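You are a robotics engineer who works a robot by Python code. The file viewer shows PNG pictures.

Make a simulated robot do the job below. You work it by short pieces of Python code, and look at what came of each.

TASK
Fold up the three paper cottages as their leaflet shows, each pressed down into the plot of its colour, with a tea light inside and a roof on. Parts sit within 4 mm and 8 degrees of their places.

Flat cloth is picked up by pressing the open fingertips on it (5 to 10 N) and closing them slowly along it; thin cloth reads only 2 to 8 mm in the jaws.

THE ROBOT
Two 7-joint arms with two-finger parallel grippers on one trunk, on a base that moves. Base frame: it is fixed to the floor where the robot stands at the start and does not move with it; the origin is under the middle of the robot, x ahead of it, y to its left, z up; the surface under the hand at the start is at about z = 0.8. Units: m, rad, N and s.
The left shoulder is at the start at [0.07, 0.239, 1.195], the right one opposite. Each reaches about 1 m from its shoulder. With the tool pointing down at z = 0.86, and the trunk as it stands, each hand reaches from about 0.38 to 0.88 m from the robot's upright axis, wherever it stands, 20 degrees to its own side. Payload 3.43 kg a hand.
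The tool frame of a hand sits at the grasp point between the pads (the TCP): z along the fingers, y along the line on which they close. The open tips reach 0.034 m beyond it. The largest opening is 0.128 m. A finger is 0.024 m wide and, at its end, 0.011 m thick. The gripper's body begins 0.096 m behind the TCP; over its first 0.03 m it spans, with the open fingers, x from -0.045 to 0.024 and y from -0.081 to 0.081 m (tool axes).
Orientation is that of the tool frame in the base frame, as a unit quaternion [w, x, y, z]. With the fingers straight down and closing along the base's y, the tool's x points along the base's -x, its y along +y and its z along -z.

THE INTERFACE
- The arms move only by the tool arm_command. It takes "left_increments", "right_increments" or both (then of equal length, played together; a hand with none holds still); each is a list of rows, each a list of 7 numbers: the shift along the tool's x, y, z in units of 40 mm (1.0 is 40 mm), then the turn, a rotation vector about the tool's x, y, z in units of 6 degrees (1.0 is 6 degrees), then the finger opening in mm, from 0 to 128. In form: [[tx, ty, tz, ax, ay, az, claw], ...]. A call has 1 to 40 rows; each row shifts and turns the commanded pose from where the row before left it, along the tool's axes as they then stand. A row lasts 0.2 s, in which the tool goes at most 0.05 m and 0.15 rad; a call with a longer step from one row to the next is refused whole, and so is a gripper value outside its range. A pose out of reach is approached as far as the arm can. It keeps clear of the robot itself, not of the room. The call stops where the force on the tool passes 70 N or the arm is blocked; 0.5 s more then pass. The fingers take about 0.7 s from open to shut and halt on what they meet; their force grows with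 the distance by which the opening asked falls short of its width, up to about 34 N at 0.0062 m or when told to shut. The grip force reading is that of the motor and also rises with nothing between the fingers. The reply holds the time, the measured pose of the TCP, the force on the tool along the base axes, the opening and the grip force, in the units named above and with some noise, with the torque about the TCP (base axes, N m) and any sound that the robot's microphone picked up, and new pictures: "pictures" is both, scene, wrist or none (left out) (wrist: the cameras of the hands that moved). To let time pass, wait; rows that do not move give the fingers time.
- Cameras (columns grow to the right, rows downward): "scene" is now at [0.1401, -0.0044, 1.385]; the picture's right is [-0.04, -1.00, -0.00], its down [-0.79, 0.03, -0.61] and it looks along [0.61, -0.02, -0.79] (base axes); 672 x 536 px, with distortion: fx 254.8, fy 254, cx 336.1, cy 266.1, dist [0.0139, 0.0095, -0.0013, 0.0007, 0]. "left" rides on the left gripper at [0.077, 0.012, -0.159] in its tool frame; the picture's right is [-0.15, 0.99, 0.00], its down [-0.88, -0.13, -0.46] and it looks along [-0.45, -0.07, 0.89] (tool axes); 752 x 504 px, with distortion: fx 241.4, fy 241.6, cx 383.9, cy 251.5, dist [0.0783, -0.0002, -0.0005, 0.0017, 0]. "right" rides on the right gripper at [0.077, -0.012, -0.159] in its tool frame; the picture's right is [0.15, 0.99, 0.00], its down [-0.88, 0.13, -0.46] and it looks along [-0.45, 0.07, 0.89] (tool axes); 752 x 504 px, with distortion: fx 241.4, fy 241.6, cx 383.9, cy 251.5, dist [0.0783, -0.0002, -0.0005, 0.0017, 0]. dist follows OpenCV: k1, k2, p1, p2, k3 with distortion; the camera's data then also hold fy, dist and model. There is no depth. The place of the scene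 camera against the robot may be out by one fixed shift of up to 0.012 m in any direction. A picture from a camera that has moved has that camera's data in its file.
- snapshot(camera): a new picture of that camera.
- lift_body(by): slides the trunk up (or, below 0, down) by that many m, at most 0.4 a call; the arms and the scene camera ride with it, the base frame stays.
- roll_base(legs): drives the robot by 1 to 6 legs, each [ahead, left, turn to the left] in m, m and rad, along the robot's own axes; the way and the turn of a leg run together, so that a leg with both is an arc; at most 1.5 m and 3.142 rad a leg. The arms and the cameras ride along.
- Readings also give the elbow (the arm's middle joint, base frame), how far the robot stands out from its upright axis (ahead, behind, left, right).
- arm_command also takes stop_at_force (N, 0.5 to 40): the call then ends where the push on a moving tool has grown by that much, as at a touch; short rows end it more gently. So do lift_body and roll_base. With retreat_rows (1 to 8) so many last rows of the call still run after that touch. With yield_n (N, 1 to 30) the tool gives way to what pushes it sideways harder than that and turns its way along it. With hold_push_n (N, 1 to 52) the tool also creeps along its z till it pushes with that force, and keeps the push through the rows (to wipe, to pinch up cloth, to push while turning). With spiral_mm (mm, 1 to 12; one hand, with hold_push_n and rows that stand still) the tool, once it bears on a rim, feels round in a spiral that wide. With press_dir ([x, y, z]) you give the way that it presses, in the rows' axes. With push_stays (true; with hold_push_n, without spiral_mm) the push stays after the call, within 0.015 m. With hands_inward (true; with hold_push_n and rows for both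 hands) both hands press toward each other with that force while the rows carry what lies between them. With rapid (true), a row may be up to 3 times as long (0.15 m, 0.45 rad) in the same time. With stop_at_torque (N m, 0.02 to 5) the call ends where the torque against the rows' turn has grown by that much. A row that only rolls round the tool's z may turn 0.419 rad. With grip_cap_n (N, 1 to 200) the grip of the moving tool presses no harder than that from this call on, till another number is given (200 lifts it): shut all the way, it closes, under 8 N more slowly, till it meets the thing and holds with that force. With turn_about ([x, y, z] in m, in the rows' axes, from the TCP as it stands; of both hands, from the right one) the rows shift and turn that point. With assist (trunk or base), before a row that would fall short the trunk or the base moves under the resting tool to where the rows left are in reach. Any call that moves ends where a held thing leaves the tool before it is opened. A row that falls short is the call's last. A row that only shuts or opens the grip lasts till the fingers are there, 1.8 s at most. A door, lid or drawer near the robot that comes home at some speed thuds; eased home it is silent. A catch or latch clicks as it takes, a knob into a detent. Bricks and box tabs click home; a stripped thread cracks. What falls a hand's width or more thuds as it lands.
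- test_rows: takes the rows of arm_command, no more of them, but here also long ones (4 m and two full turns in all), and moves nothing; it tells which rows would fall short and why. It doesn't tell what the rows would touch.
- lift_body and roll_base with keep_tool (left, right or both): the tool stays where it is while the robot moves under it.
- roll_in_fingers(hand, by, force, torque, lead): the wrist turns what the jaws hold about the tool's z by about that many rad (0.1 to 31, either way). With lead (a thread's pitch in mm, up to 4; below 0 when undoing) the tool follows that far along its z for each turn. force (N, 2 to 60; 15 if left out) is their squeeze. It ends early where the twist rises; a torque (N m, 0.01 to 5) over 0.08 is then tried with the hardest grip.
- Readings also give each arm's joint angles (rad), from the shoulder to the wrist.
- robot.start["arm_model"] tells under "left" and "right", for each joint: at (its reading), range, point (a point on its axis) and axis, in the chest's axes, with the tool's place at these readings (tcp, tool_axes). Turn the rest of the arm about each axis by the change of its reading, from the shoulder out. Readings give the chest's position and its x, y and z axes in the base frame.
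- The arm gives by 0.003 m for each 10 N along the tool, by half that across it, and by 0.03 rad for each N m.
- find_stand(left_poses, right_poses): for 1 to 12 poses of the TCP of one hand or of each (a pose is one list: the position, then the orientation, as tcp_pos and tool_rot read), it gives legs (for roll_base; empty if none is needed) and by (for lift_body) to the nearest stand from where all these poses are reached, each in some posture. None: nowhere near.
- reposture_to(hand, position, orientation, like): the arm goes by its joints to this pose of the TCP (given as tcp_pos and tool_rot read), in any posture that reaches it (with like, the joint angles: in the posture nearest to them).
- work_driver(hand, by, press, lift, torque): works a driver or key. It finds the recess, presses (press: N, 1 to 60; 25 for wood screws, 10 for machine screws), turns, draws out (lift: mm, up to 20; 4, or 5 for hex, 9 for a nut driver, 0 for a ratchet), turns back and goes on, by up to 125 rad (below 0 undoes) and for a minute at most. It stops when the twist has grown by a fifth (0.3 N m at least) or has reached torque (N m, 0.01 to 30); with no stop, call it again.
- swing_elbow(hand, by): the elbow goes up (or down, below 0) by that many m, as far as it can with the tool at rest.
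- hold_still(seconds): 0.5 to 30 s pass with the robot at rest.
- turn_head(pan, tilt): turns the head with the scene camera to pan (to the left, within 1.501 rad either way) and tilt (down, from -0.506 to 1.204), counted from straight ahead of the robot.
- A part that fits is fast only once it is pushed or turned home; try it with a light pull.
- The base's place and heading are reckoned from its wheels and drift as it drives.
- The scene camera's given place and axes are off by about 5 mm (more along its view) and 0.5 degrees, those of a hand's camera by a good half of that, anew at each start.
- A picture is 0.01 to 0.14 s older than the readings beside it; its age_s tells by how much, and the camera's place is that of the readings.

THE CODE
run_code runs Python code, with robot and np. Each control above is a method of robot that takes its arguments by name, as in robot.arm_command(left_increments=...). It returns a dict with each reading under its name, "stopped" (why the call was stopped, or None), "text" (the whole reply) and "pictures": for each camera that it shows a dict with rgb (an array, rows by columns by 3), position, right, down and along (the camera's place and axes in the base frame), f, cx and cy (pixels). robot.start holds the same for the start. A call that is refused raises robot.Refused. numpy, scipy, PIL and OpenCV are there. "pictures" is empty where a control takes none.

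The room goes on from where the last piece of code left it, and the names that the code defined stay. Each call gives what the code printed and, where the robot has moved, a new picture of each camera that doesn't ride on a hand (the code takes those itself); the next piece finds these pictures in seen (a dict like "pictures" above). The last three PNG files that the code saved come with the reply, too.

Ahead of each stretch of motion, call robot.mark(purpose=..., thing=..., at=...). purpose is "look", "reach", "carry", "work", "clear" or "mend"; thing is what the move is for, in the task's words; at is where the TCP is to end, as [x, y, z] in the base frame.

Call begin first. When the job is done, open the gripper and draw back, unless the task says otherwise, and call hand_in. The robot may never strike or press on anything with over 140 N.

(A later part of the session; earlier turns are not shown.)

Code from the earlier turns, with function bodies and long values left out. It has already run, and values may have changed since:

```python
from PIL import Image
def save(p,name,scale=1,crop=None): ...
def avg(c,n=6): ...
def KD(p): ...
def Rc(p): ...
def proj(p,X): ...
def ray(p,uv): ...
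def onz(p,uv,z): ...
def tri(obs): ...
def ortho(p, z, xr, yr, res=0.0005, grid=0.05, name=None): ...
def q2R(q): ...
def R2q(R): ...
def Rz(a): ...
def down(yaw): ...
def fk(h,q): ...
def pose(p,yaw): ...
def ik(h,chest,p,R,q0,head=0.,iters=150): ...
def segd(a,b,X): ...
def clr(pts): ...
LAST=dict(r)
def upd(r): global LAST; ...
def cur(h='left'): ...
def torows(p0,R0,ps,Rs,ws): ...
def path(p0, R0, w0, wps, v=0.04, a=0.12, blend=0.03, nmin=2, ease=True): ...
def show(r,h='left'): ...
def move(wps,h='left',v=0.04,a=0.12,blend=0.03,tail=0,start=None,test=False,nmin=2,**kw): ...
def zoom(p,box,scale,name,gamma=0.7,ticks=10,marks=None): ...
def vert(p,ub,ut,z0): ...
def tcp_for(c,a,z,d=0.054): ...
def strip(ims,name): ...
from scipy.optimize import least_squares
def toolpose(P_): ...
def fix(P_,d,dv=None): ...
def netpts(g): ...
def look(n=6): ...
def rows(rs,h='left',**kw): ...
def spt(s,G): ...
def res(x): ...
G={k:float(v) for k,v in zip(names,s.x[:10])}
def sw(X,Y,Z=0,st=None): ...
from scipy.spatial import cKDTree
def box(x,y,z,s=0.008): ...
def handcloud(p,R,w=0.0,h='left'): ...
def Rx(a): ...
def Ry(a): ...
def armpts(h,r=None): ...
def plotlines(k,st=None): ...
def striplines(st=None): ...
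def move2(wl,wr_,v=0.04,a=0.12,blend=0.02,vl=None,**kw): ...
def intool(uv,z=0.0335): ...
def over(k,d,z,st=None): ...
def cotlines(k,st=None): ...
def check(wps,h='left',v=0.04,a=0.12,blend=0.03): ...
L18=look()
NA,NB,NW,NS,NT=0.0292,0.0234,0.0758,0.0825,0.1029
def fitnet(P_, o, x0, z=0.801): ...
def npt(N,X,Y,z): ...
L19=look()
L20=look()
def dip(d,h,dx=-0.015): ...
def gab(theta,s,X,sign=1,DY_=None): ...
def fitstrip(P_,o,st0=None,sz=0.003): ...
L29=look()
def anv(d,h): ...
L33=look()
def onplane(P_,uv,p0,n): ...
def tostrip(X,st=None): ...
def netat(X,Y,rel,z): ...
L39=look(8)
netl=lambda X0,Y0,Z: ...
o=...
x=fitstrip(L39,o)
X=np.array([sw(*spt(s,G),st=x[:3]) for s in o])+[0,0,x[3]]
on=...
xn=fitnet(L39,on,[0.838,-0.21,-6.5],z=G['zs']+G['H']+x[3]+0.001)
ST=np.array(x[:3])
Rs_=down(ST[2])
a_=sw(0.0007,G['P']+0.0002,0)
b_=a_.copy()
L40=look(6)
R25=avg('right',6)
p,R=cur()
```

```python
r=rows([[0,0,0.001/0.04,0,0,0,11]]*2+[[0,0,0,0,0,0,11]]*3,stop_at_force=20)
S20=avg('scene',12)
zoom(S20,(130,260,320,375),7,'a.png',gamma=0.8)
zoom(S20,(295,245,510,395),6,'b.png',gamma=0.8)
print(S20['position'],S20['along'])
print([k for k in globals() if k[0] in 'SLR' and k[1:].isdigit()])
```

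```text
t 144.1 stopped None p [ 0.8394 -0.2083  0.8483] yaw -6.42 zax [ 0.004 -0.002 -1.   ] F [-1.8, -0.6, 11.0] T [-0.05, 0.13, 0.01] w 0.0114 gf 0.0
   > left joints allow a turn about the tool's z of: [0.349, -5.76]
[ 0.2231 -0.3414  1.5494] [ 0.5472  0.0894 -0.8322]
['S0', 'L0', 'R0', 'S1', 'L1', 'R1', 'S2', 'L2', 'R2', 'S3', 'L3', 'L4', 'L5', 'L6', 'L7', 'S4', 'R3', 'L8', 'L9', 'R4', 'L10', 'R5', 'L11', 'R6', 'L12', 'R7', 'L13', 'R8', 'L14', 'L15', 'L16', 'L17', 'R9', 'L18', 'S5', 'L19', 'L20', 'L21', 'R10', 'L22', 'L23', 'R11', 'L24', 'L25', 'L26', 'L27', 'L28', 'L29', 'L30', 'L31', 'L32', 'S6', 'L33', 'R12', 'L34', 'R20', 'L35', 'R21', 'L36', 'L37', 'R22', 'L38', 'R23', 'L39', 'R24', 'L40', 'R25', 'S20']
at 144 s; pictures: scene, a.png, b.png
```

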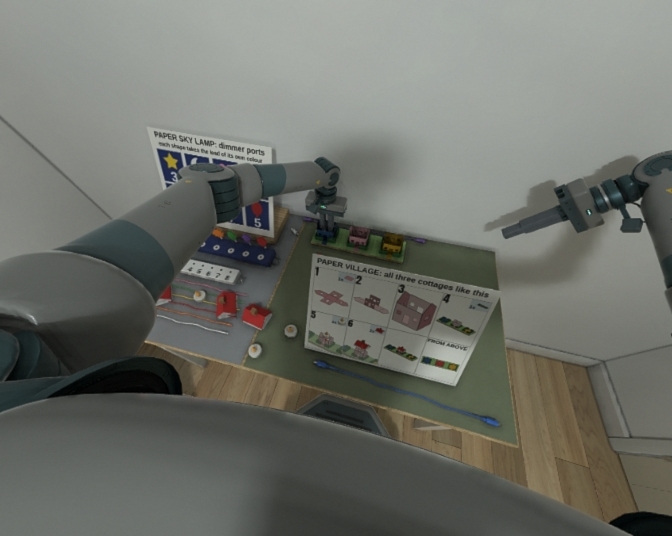

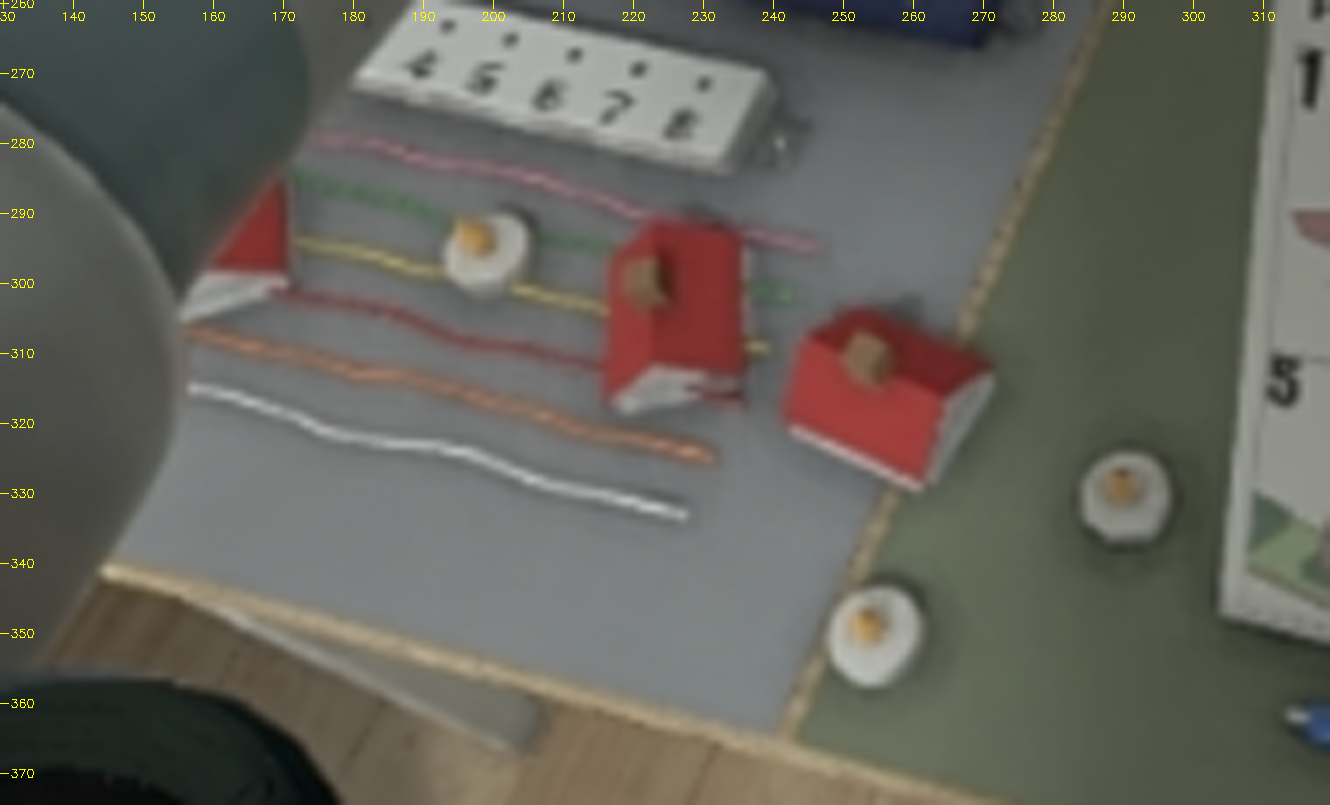

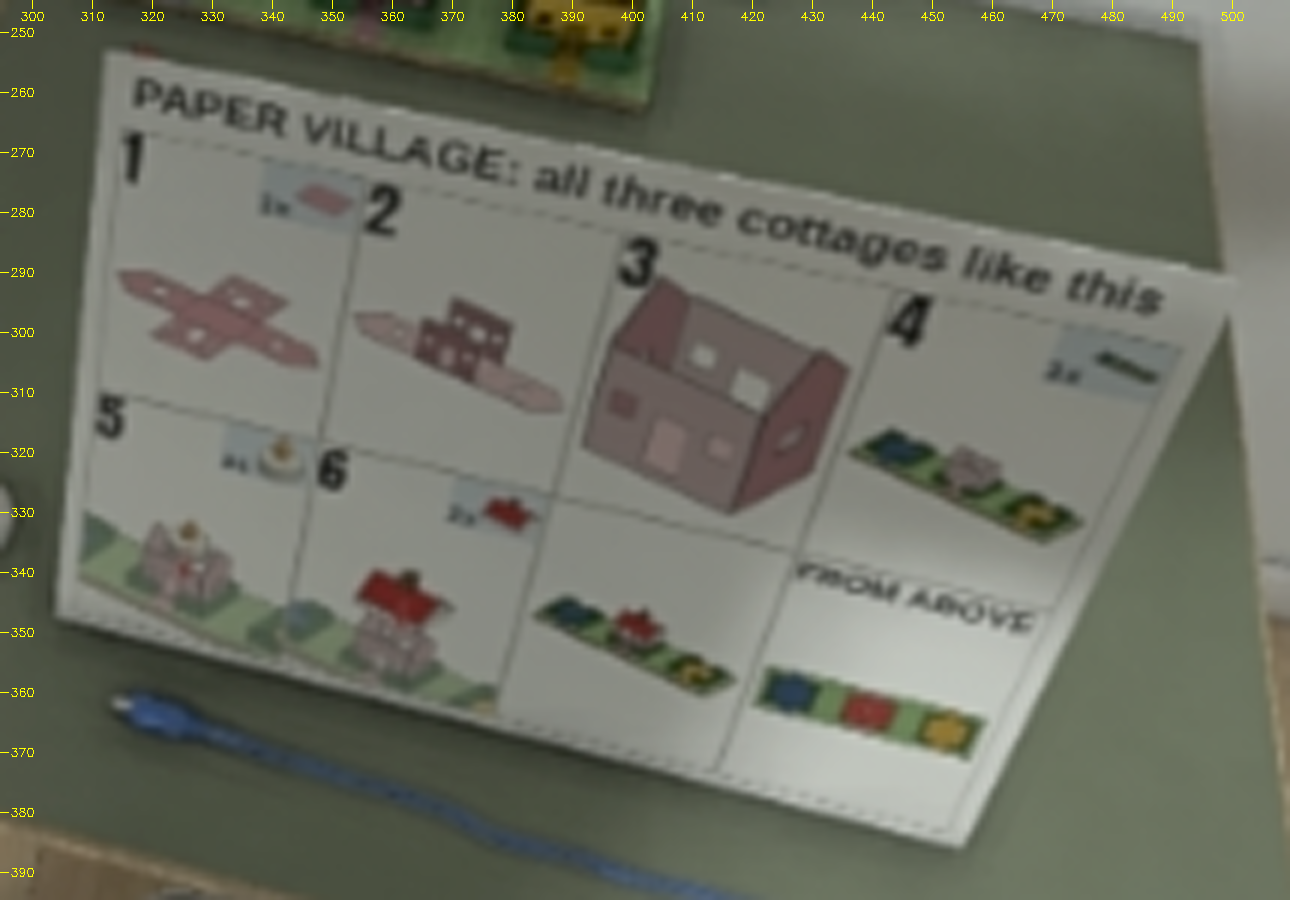

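```python
T={'t1':(0.383,-0.078,0.815),'t2':(0.457,-0.166,0.815),'t3':(0.52,0.155,0.815),'r1':(0.485,-0.052,0.83),'r2':(0.50,0.052,0.83),'r3':(0.515,0.28,0.83)}
pics={k:v for k,v in globals().items() if k[0] in 'SLR' and k[1:].isdigit() and isinstance(v,dict) and 'rgb' in v}
for n,X in T.items():
    o=[]
    for k,P_ in pics.items():
        uv=proj(P_,np.array([X]))[0]; H_,W_=P_['rgb'].shape[:2]
        if 10<uv[0]<W_-10 and 10<uv[1]<(H_-10 if k[0]=='S' else 310): o.append((round(float(np.linalg.norm(np.array(X)-P_['position'])),3),k,uv.round().astype(int).tolist()))
    print(n,sorted(o)[:9])
```

```text
t1 [(0.397, 'L29', [108, 300]), (0.624, 'S0', [364, 330]), (0.644, 'S1', [186, 399]), (0.656, 'R1', [526, 139]), (0.78, 'S2', [391, 344]), (0.795, 'S4', [253, 351]), (0.795, 'S5', [254, 351]), (0.796, 'S20', [254, 351]), (0.796, 'S3', [253, 351])]
t2 [(0.2, 'L20', [215, 108]), (0.206, 'L19', [221, 111]), (0.234, 'L18', [249, 110]), (0.381, 'L33', [719, 230]), (0.381, 'L34', [719, 230]), (0.569, 'L2', [428, 17]), (0.623, 'R1', [473, 171]), (0.672, 'S0', [395, 301]), (0.688, 'S1', [181, 346])]
t3 [(0.494, 'L0', [338, 30]), (0.658, 'L1', [351, 58]), (0.703, 'S0', [271, 285]), (0.801, 'R1', [599, 215]), (0.84, 'S2', [325, 286]), (0.933, 'S5', [198, 297]), (0.934, 'S4', [198, 297]), (0.935, 'S20', [198, 297]), (0.935, 'S3', [198, 297])]
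r1 [(0.16, 'L20', [416, 87]), (0.167, 'L19', [413, 91]), (0.199, 'L18', [410, 94]), (0.55, 'L0', [176, 12]), (0.582, 'L2', [507, 10]), (0.655, 'S0', [350, 290]), (0.661, 'R1', [521, 191]), (0.687, 'S1', [126, 398]), (0.699, 'L1', [241, 49])]
r2 [(0.203, 'L20', [648, 19]), (0.207, 'L19', [632, 28]), (0.234, 'L18', [585, 48]), (0.506, 'L0', [258, 18]), (0.664, 'L1', [296, 51]), (0.664, 'S0', [309, 287]), (0.708, 'S1', [68, 465]), (0.721, 'R1', [564, 203]), (0.807, 'S2', [355, 296])]
r3 [(0.647, 'L1', [412, 40]), (0.728, 'S0', [221, 285]), (0.854, 'S2', [288, 277]), (0.879, 'R1', [663, 221]), (0.993, 'S5', [158, 290]), (0.994, 'S20', [158, 290]), (0.994, 'S4', [157, 290]), (0.994, 'S6', [158, 291]), (0.995, 'S3', [157, 291])]
at 144 s; pictures: none, as the robot has not moved
```

```python
zoom(L20,(160,40,280,160),9,'a.png',gamma=0.8)
zoom(L20,(320,0,520,190),6,'b.png',gamma=0.8)
zoom(L33,(670,190,752,270),12,'c.png',gamma=0.8)
for P_ in (L18,L19,L20,L33,L29): print(P_['position'],P_['along'])
```

```text
[ 0.4955 -0.0745  1.0273] [ 0.4349 -0.1442 -0.8888]
[ 0.4935 -0.0731  0.995 ] [ 0.439  -0.1472 -0.8863]
[ 0.4949 -0.074   0.9885] [ 0.4356 -0.1469 -0.8881]
[ 0.7197 -0.3304  1.0364] [ 0.1151  0.4463 -0.8875]
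[0.292  0.2406 1.0345] [ 0.4447 -0.1127 -0.8886]
at 144 s; pictures: a.png, b.png, c.png
```

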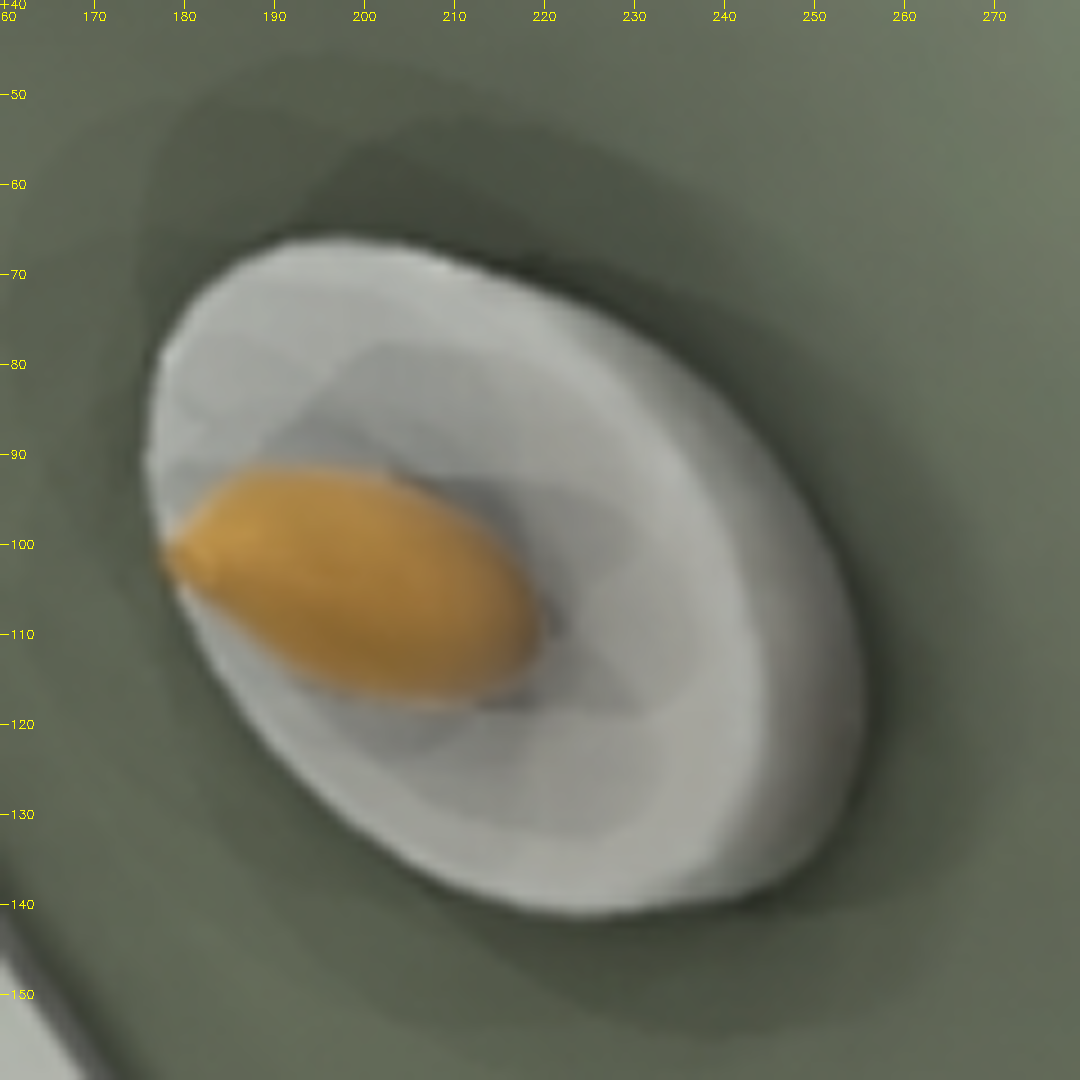

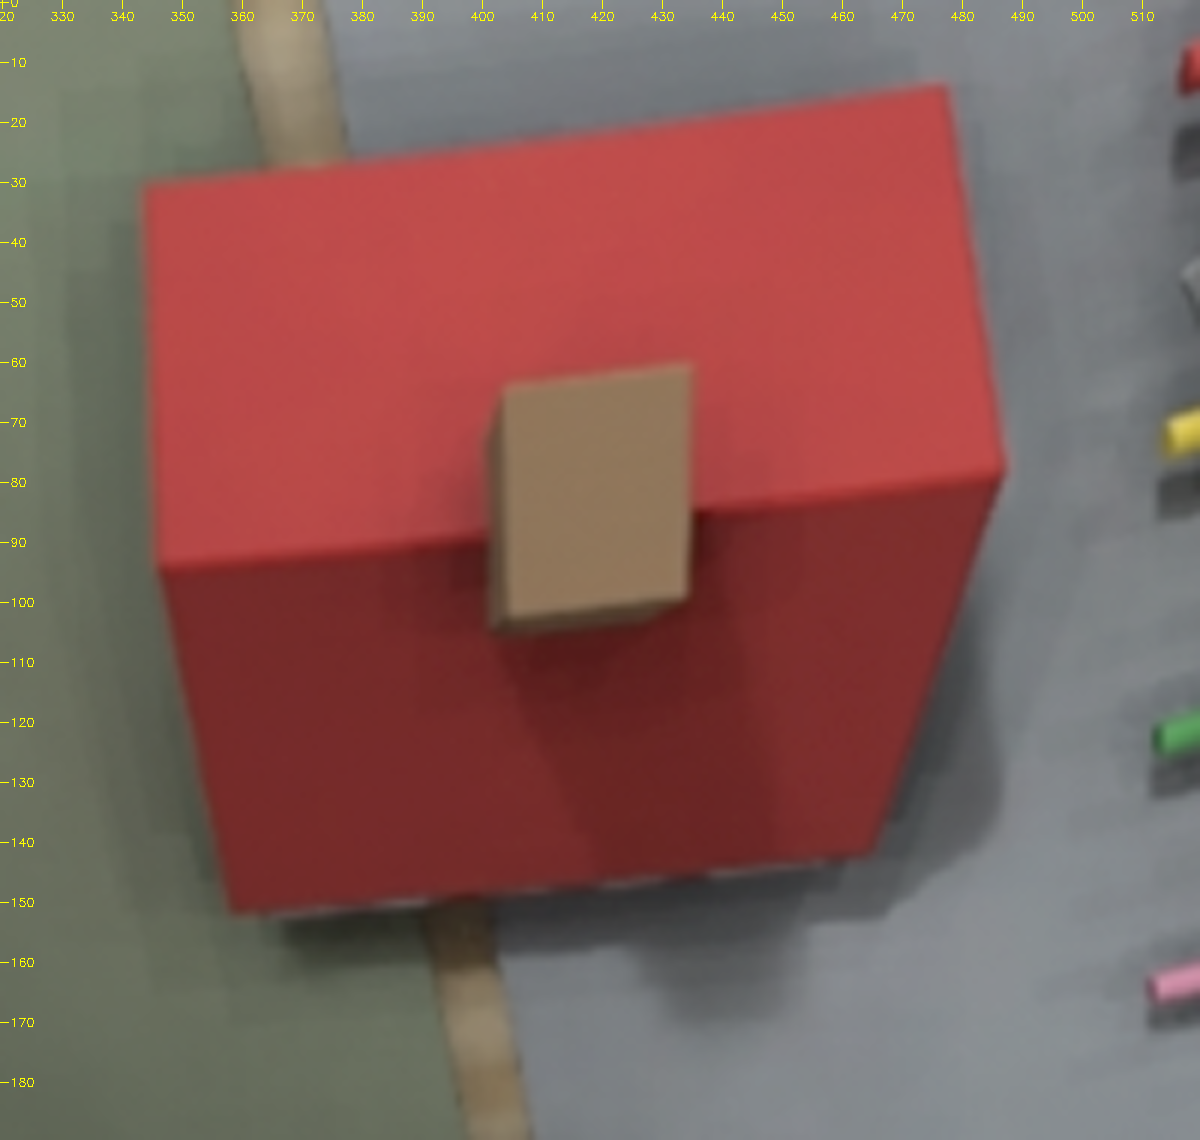

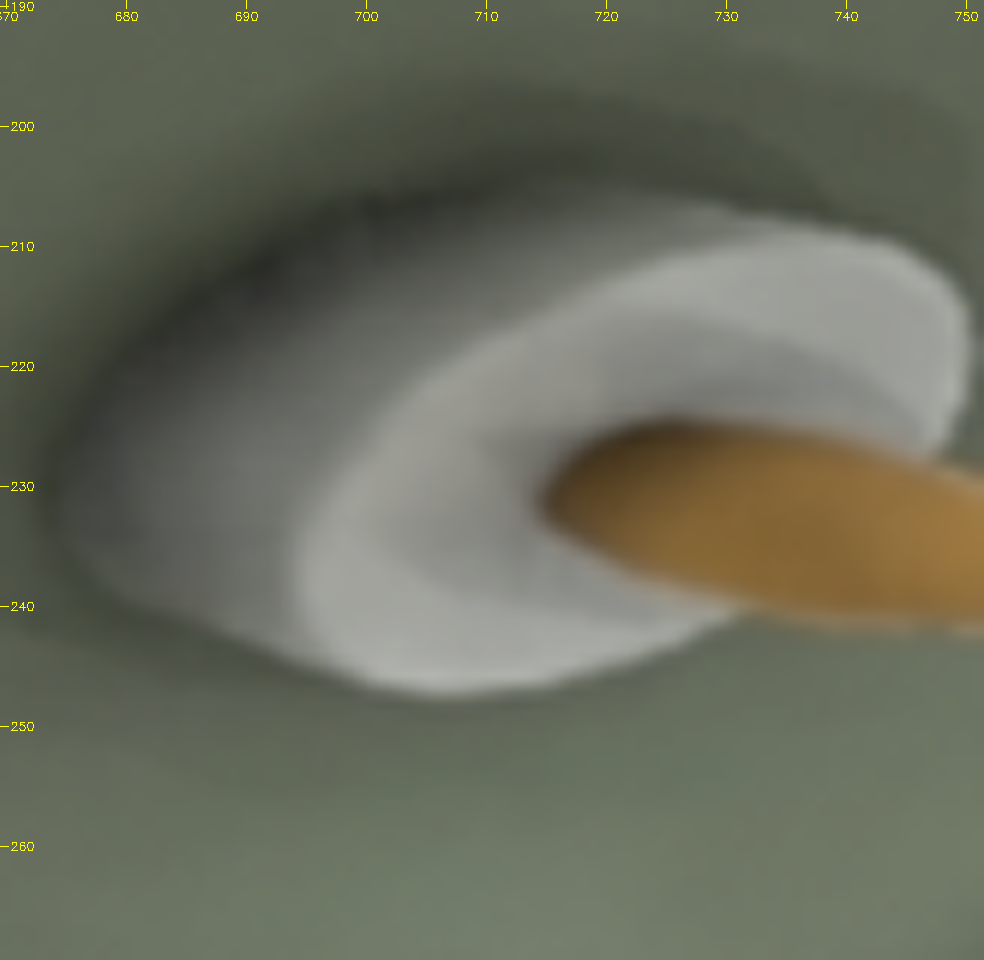

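```python
top20=[(176,90),(178,79),(186,70),(197,66),(222,76),(232,86),(240,99),(244,115),(242,130),(236,138),(224,141),(208,137),(192,126),(182,110)]
bot20=[(240,84),(249,97),(255,113),(255,124),(251,134)]
top33=[(694,238),(697,228),(705,220),(720,212),(737,209),(747,212),(750.5,219),(748,227),(725,243),(707,247.5),(698,245)]
bot33=[(674,232),(678,222),(688,212),(700,206)]
def res(x):
    o=[]
    for P_,t,b,c in ((L20,top20,bot20,x[0:2]),(L33,top33,bot33,x[4:6])):
        o+=list(np.linalg.norm(onz(P_,t,x[3])[:,:2]-c,axis=1)-x[2])+list(np.linalg.norm(onz(P_,b,0.801)[:,:2]-c,axis=1)-x[2])
    return np.array(o)*1000
s=least_squares(res,[0.457,-0.166,0.019,0.817,0.457,-0.166],x_scale=1e-3); print(s.x,s.fun.round(1))
xt=s.x
# flame: tip and width
d=ray(L20,[(177.5,101.5)])[0]; t=((xt[:2]-L20['position'][:2])@d[:2])/(d[:2]@d[:2]); print('flame tip',L20['position']+t*d)
for uv in [(203,92.5),(200,117),(220,109)]:
    d=ray(L20,[uv])[0]; t=((xt[:2]-L20['position'][:2])@d[:2])/(d[:2]@d[:2]); X=L20['position']+t*d; print(X, np.linalg.norm(X[:2]-xt[:2]))
for uv in [(735,225),(738,241),(714.5,231.5),(750,228.5),(750,242)]:
    d=ray(L33,[uv])[0]; t=((xt[4:6]-L33['position'][:2])@d[:2])/(d[:2]@d[:2]); X=L33['position']+t*d; print(X, np.linalg.norm(X[:2]-xt[4:6]))
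zoom(L18,(320,10,500,180),6,'b.png',gamma=0.8)
zoom(L20,(540,0,752,130),6,'c.png',gamma=0.8)
zoom(L18,(510,0,680,130),7,'a.png',gamma=0.8)
```

```text
[ 0.4559 -0.1669  0.0177  0.8161  0.4574 -0.168 ] [-0.3 -0.3 -0.3  0.2  0.3  0.2  0.1 -0.2 -0.1  0.3 -0.  -0.1  0.2 -0.6  0.1 -0.6 -0.5 -0.4  0.1 -0.5  0.2  0.4  0.2 -0.2 -0.3 -0.   0.7  0.1  0.7  0.   0.2
 -0.3  0.4  0.4]
flame tip [ 0.4556 -0.1668  0.8419]
[ 0.4504 -0.1642  0.8209] 0.0061519272195627445
[ 0.4611 -0.1687  0.8293] 0.00554305499165873
[ 0.4566 -0.1672  0.8081] 0.0007161245428381463
[ 0.4546 -0.1726  0.8209] 0.005379605185661203
[ 0.4603 -0.1635  0.8309] 0.005322580674078694
[ 0.4593 -0.165   0.8146] 0.003461173675984579
[ 0.4545 -0.1728  0.8295] 0.0055968387478627975
[ 0.4593 -0.1649  0.8364] 0.003598781472486811
at 144 s; pictures: b.png, c.png, a.png
```

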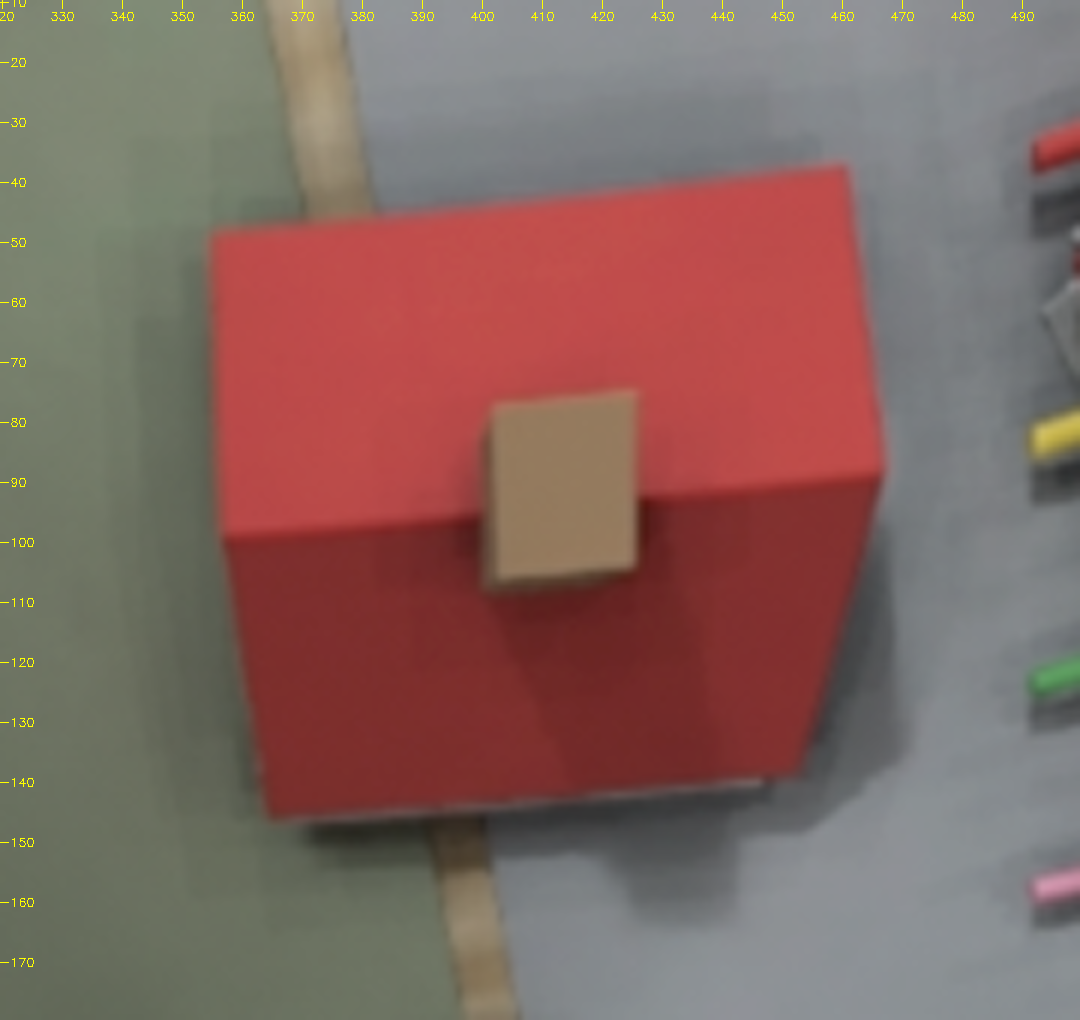

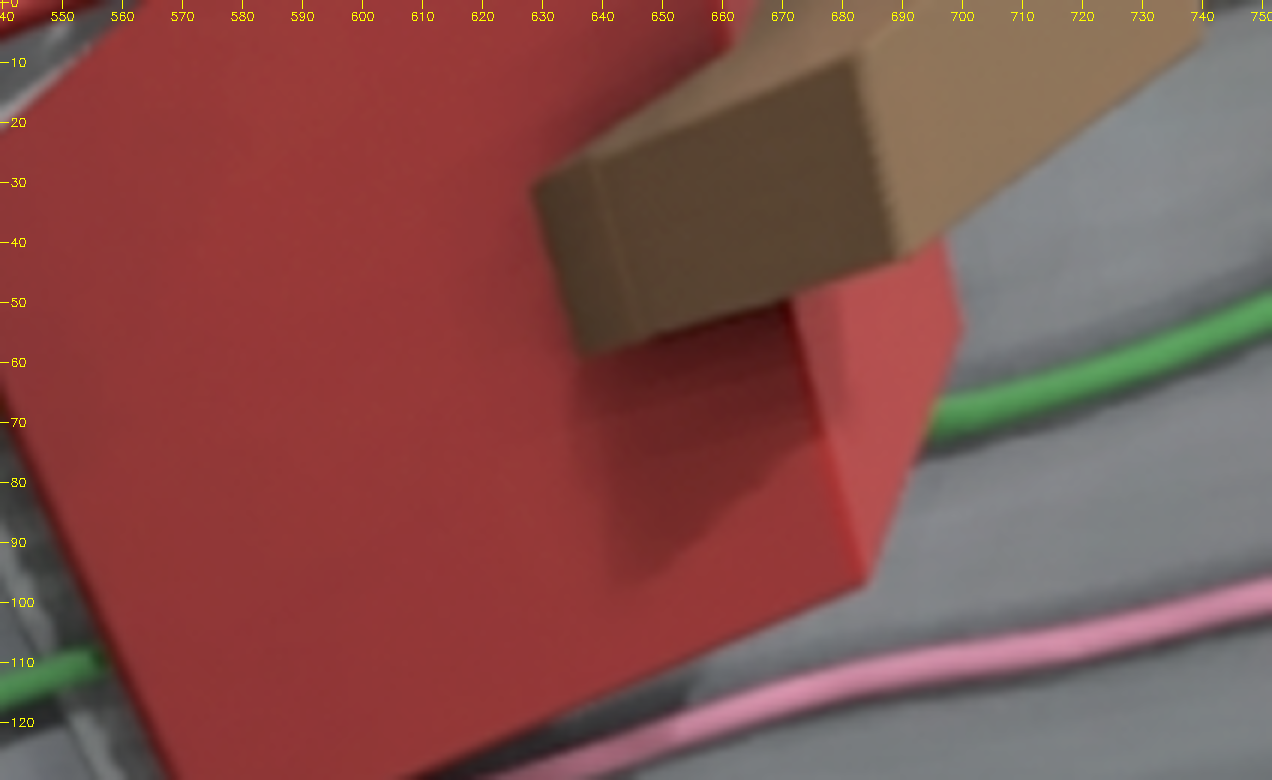

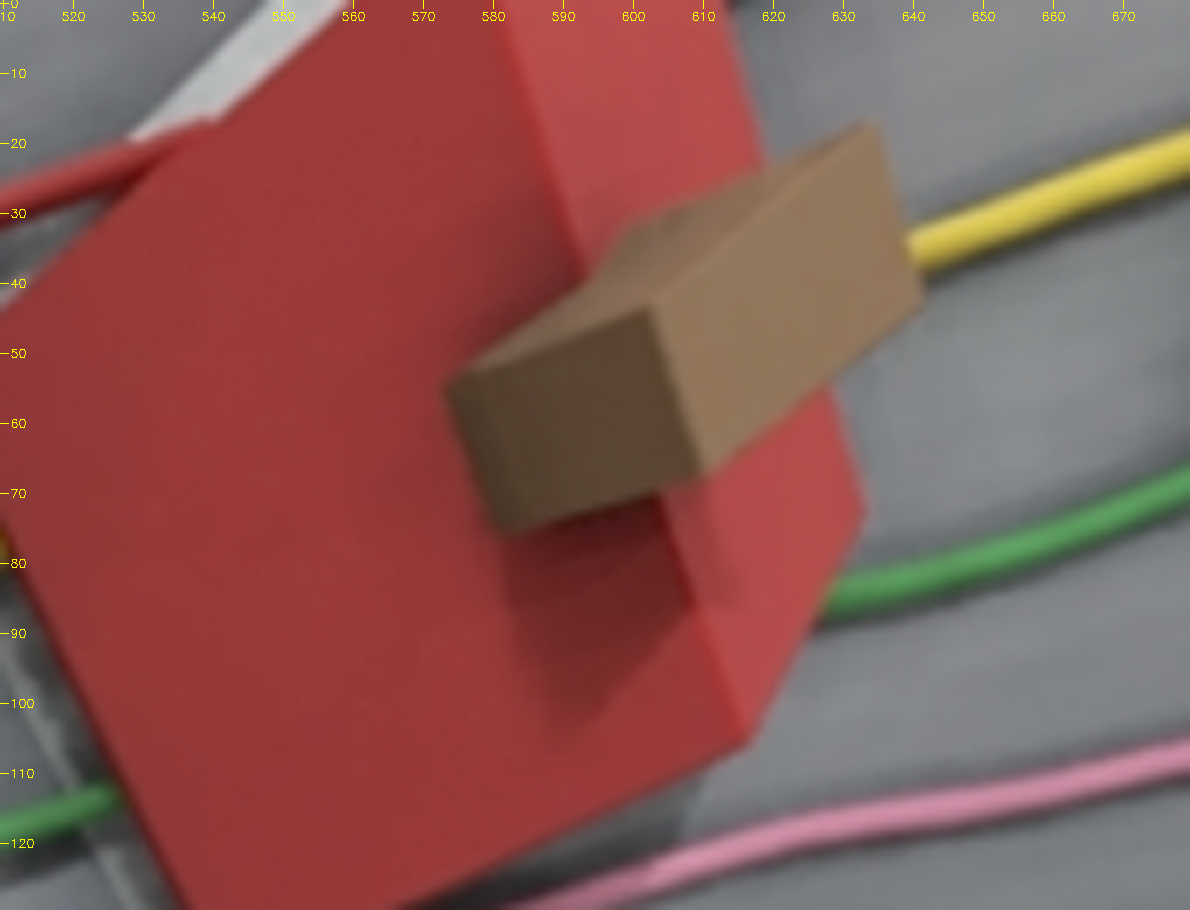

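```python
p,R=cur()
t2=np.array([0.4562,-0.1672,0.0])
for yw in (-20,-35):
    wps=[(p+[0,0,0.118],Rs_,11),(np.array([0.70,-0.135,0.975]),Rs_,20),(np.array([0.54,-0.105,0.965]),down(yw),28),(t2+[0,0.004,0.93],down(yw),28),(t2+[0,0,0.886],down(yw),28),(t2+[0,0,0.852],down(yw),28)]
    check(wps,v=0.035,blend=0.02)
print(LAST['chest position'],LAST['left_joint angles'])
print(robot.start['arm_model']['left'])
```

```text
min clearance: leaflet, poster, wall, other hand, arm axis-leaflet, arm axis-poster [0.009 0.086 0.035 0.422 0.118 0.184] ik err 0.0 q [ 0.97  0.84 -1.81  2.26 -2.33  1.35 -1.84]
20 every row is in reach
min clearance: leaflet, poster, wall, other hand, arm axis-leaflet, arm axis-poster [0.016 0.086 0.035 0.422 0.118 0.184] ik err 0.0 q [ 0.99  0.83 -1.83  2.26 -2.33  1.34 -2.09]
20 every row is in reach
[0.0944, -0.3493, 1.3639] [1.183, 0.356, -1.6, 0.918, -1.772, 1.216, -2.56]
{'at': [1.81776, 0.45605, -1.53432, 1.20079, -1.41616, 1.78268, -2.37504], 'range': [[-1.15192, 2.96706], [-0.40143, 2.56563], [-2.56563, 2.56563], [0.03491, 2.51327], [-2.86234, 2.86234], [-2.00713, 2.00713], [-3.00197, 3.00197]], 'point': [[0.065, 0.1644, 0.0005], [0.065, 0.2405, 0.0004], [0.1767, 0.2971, 0.0291], [0.4511, 0.4, 0.1006], [0.5484, 0.351, 0.129], [0.7094, 0.196, 0.1785], [0.7099, 0.196, 0.1235]], 'axis': [[0.0, -1.0, 0.0009], [-0.2486, 0.0009, 0.9686], [-0.8696, -0.4405, -0.2228], [0.264, -0.0337, -0.9639], [-0.7034, 0.6771, -0.2163], [0.6928, 0.7211, 0.0048], [-0.0077, 0.0008, 1.0]], 'slides': [False, False, False, False, False, False, False], 'tcp': [0.7112, 0.1959, -0.0575], 'tool_axes': [[-1.0, -0.0012, -0.0077], [-0.0012, 1.0, -0.0008], [0.0077, -0.0008, -1.0]]}
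at 144 s; pictures: scene
```

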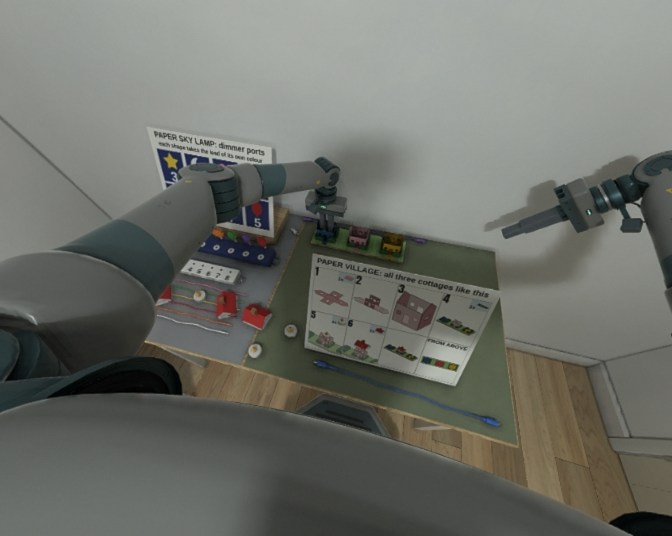

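```python
for yw in (-50,-60):
    wps=[(p+[0,0,0.118],Rs_,11),(np.array([0.70,-0.135,0.975]),down(-20),20),(np.array([0.54,-0.11,0.965]),down(yw),28),(t2+[0,0.004,0.93],down(yw),28),(t2+[0,0,0.886],down(yw),28),(t2+[0,0,0.852],down(yw),28)]
    check(wps,v=0.035,blend=0.02)
# clearance of the fingers from the blue cottage on the way out
pb=np.concatenate([np.linspace(a,b,20) for L in cotlines(1) for a,b in zip(L[:-1],L[1:])]); TB=cKDTree(pb)
ps,Rs,ws=path(p,R,11,wps,0.01,0.05,0.02)
print(np.round([TB.query(handcloud(q,R_,w/1000))[0].min() for q,R_,w in zip(ps[:20],Rs,ws)],3))
```

```text
min clearance: leaflet, poster, wall, other hand, arm axis-leaflet, arm axis-poster [0.019 0.087 0.035 0.422 0.118 0.184] ik err 0.0 q [ 1.    0.83 -1.84  2.26 -2.33  1.33 -2.34]
20 every row is in reach
min clearance: leaflet, poster, wall, other hand, arm axis-leaflet, arm axis-poster [0.02  0.087 0.035 0.422 0.118 0.184] ik err 0.0 q [ 1.01  0.83 -1.86  2.26 -2.33  1.32 -2.51]
21 every row is in reach
[0.004 0.004 0.004 0.005 0.009 0.009 0.012 0.012 0.014 0.02  0.029 0.037 0.042 0.046 0.047 0.049 0.052 0.057 0.063 0.069]
at 144 s; pictures: scene
```

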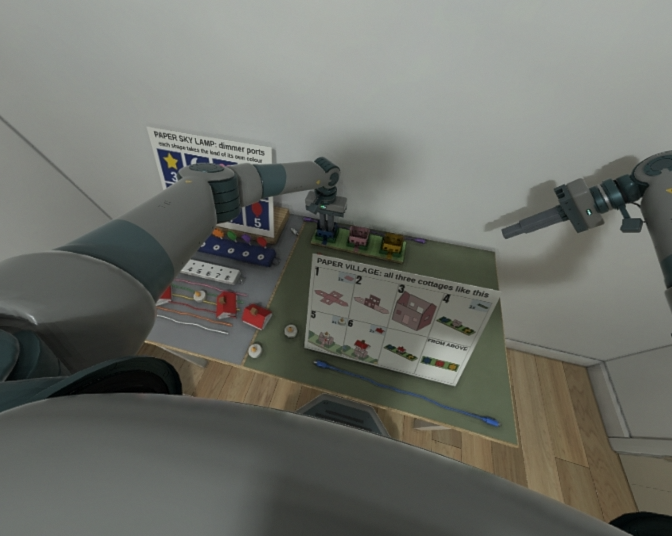

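```python
Rt=down(-50)
st=(b_-[0,0,0.002],Rs_)
wps=[(st[0]+[0,0,0.12],Rs_,11),(np.array([0.70,-0.13,0.975]),down(-20),20),(np.array([0.54,-0.105,0.965]),Rt,28),(np.array([0.456,-0.145,0.93]),Rt,28),(t2+[0,0,0.886],Rt,28)]
check(wps,v=0.035,blend=0.02)
robot.mark(purpose='reach',thing='tea light',at=list(map(float,t2+[0,0,0.852])))
r=move(wps,v=0.033,blend=0.02,start=st,tail=1)
L41=look(8); R26=avg('right',6); print(cur()[0])
circ=lambda c,r_,z:[[c[0]+r_*np.cos(a),c[1]+r_*np.sin(a),z] for a in np.linspace(0,2*np.pi,37)]
save(L41,'a.png') if False else Image.fromarray(L41['rgb']).save('a.png')
zoom(L41,(320,150,450,260),8,'b.png',marks=[circ(t2,0.0177,0.8161)])
zoom(R26,(400,160,520,250),9,'c.png')
```

```text
min clearance: leaflet, poster, wall, other hand, arm axis-leaflet, arm axis-poster [0.024 0.085 0.035 0.422 0.134 0.184] ik err 0.0 q [ 1.05  0.85 -1.82  2.33 -2.27  1.38 -2.33]
19 every row is in reach
t 148.6 stopped None p [ 0.4562 -0.1669  0.8857] yaw -49.9 zax [ 0.003 -0.003 -1.   ] F [-0.4, -0.9, 0.7] T [0.0, 0.01, -0.03] w 0.0276 gf 0.1
   > left joints allow a turn about the tool's z of: [1.047, -5.934]
[ 0.4565 -0.1675  0.8862]
at 149 s; pictures: scene, a.png, b.png, c.png
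```

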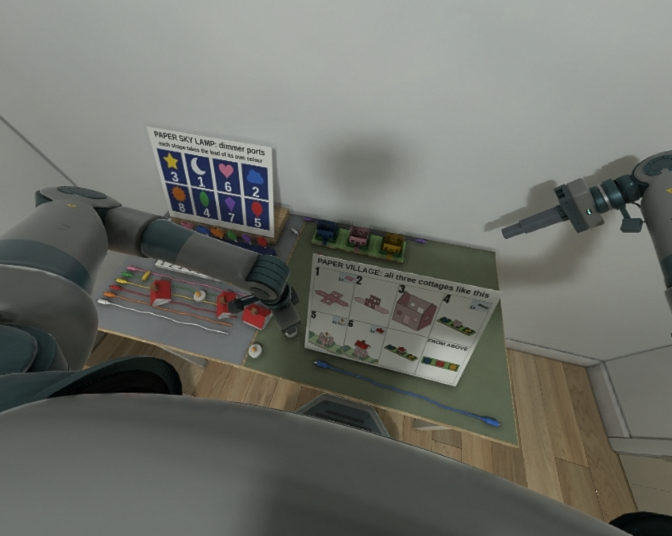

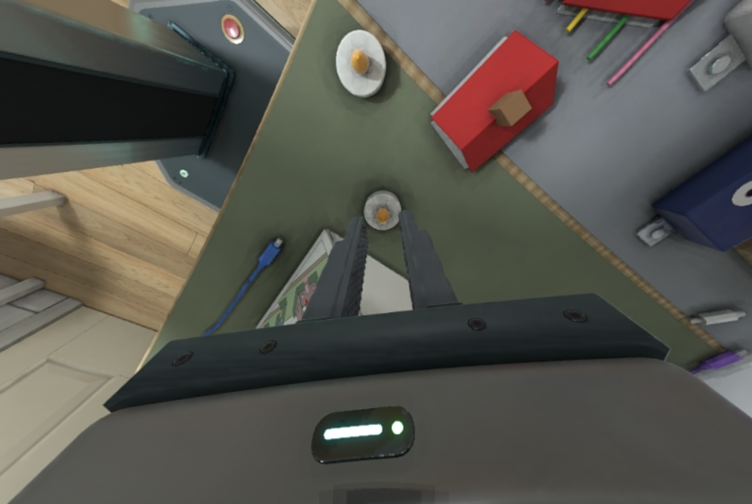

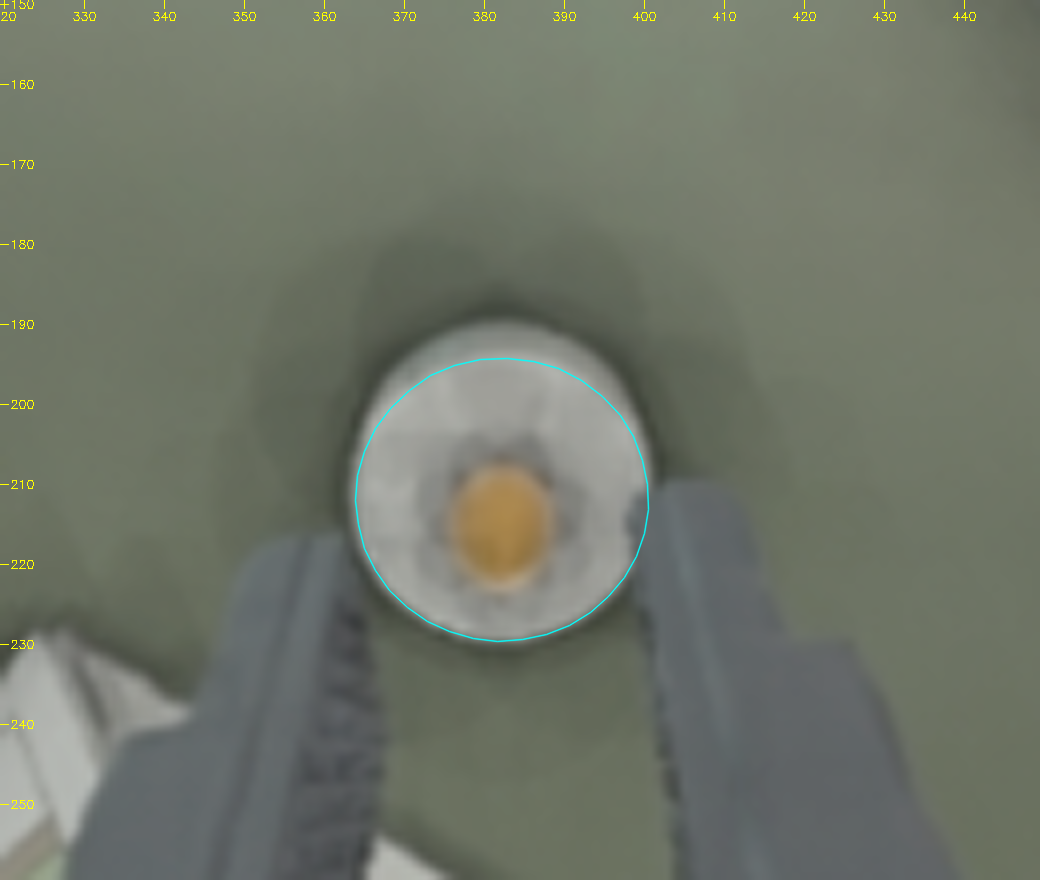

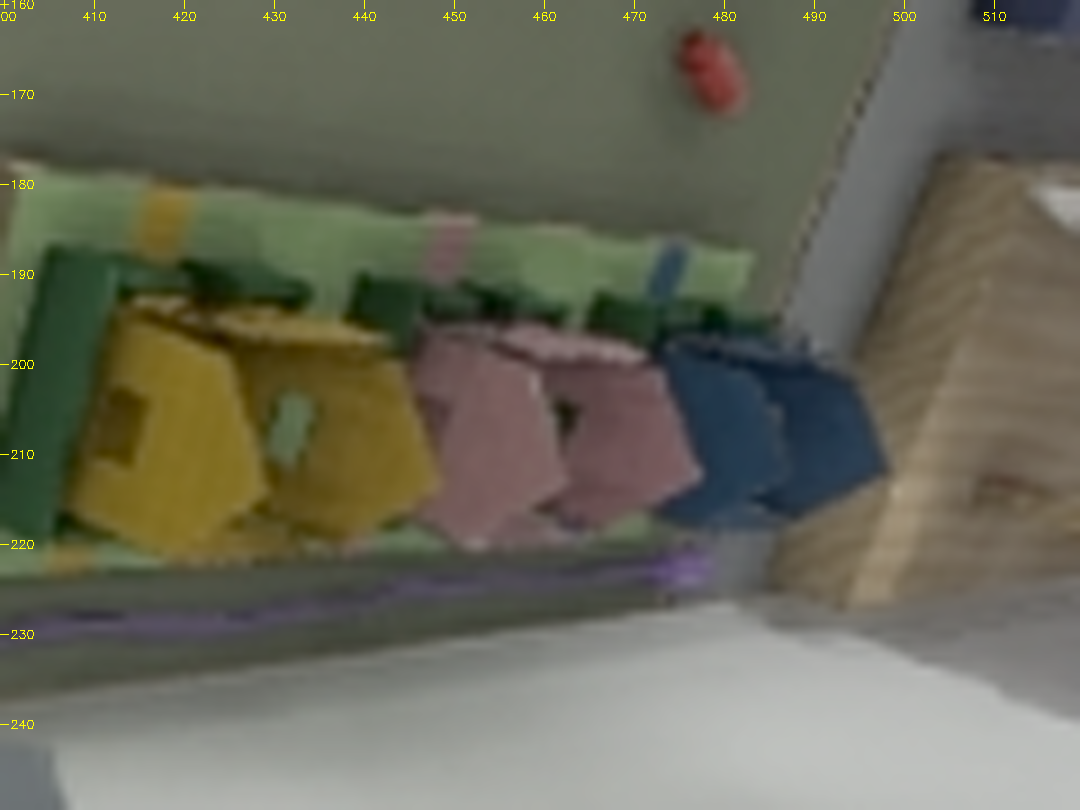

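```python
r=move([(t2+[0,0,0.8525],Rt,22)],v=0.01,tail=1)
r=rows([[0,0,0,0,0,0,0]],grip_cap_n=14)
L42=look(6); print(cur()[0])
zoom(L42,(320,160,450,270),8,'b.png',marks=[circ(t2,0.0177,0.8161)])
zoom(L41,(320,20,410,110),10,'a.png')
zoom(L41,(420,20,570,180),7,'c.png')
```

```text
t 150.2 stopped None p [ 0.4553 -0.167   0.8529] yaw -50.31 zax [-0.003 -0.001 -1.   ] F [-0.6, -0.1, 0.3] T [-0.02, -0.01, 0.0] w 0.0227 gf 0.1
   > left joints allow a turn about the tool's z of: [1.047, -6.109]
t 151.8 stopped None p [ 0.4554 -0.1674  0.8532] yaw -50.31 zax [-0.006  0.001 -1.   ] F [-0.8, 0.6, 1.5] T [-0.01, 0.01, 0.02] w 0.0113 gf 12.0
   > left joints allow a turn about the tool's z of: [1.047, -6.109]
[ 0.4558 -0.1665  0.8514]
at 152 s; pictures: scene, b.png, a.png, c.png
```

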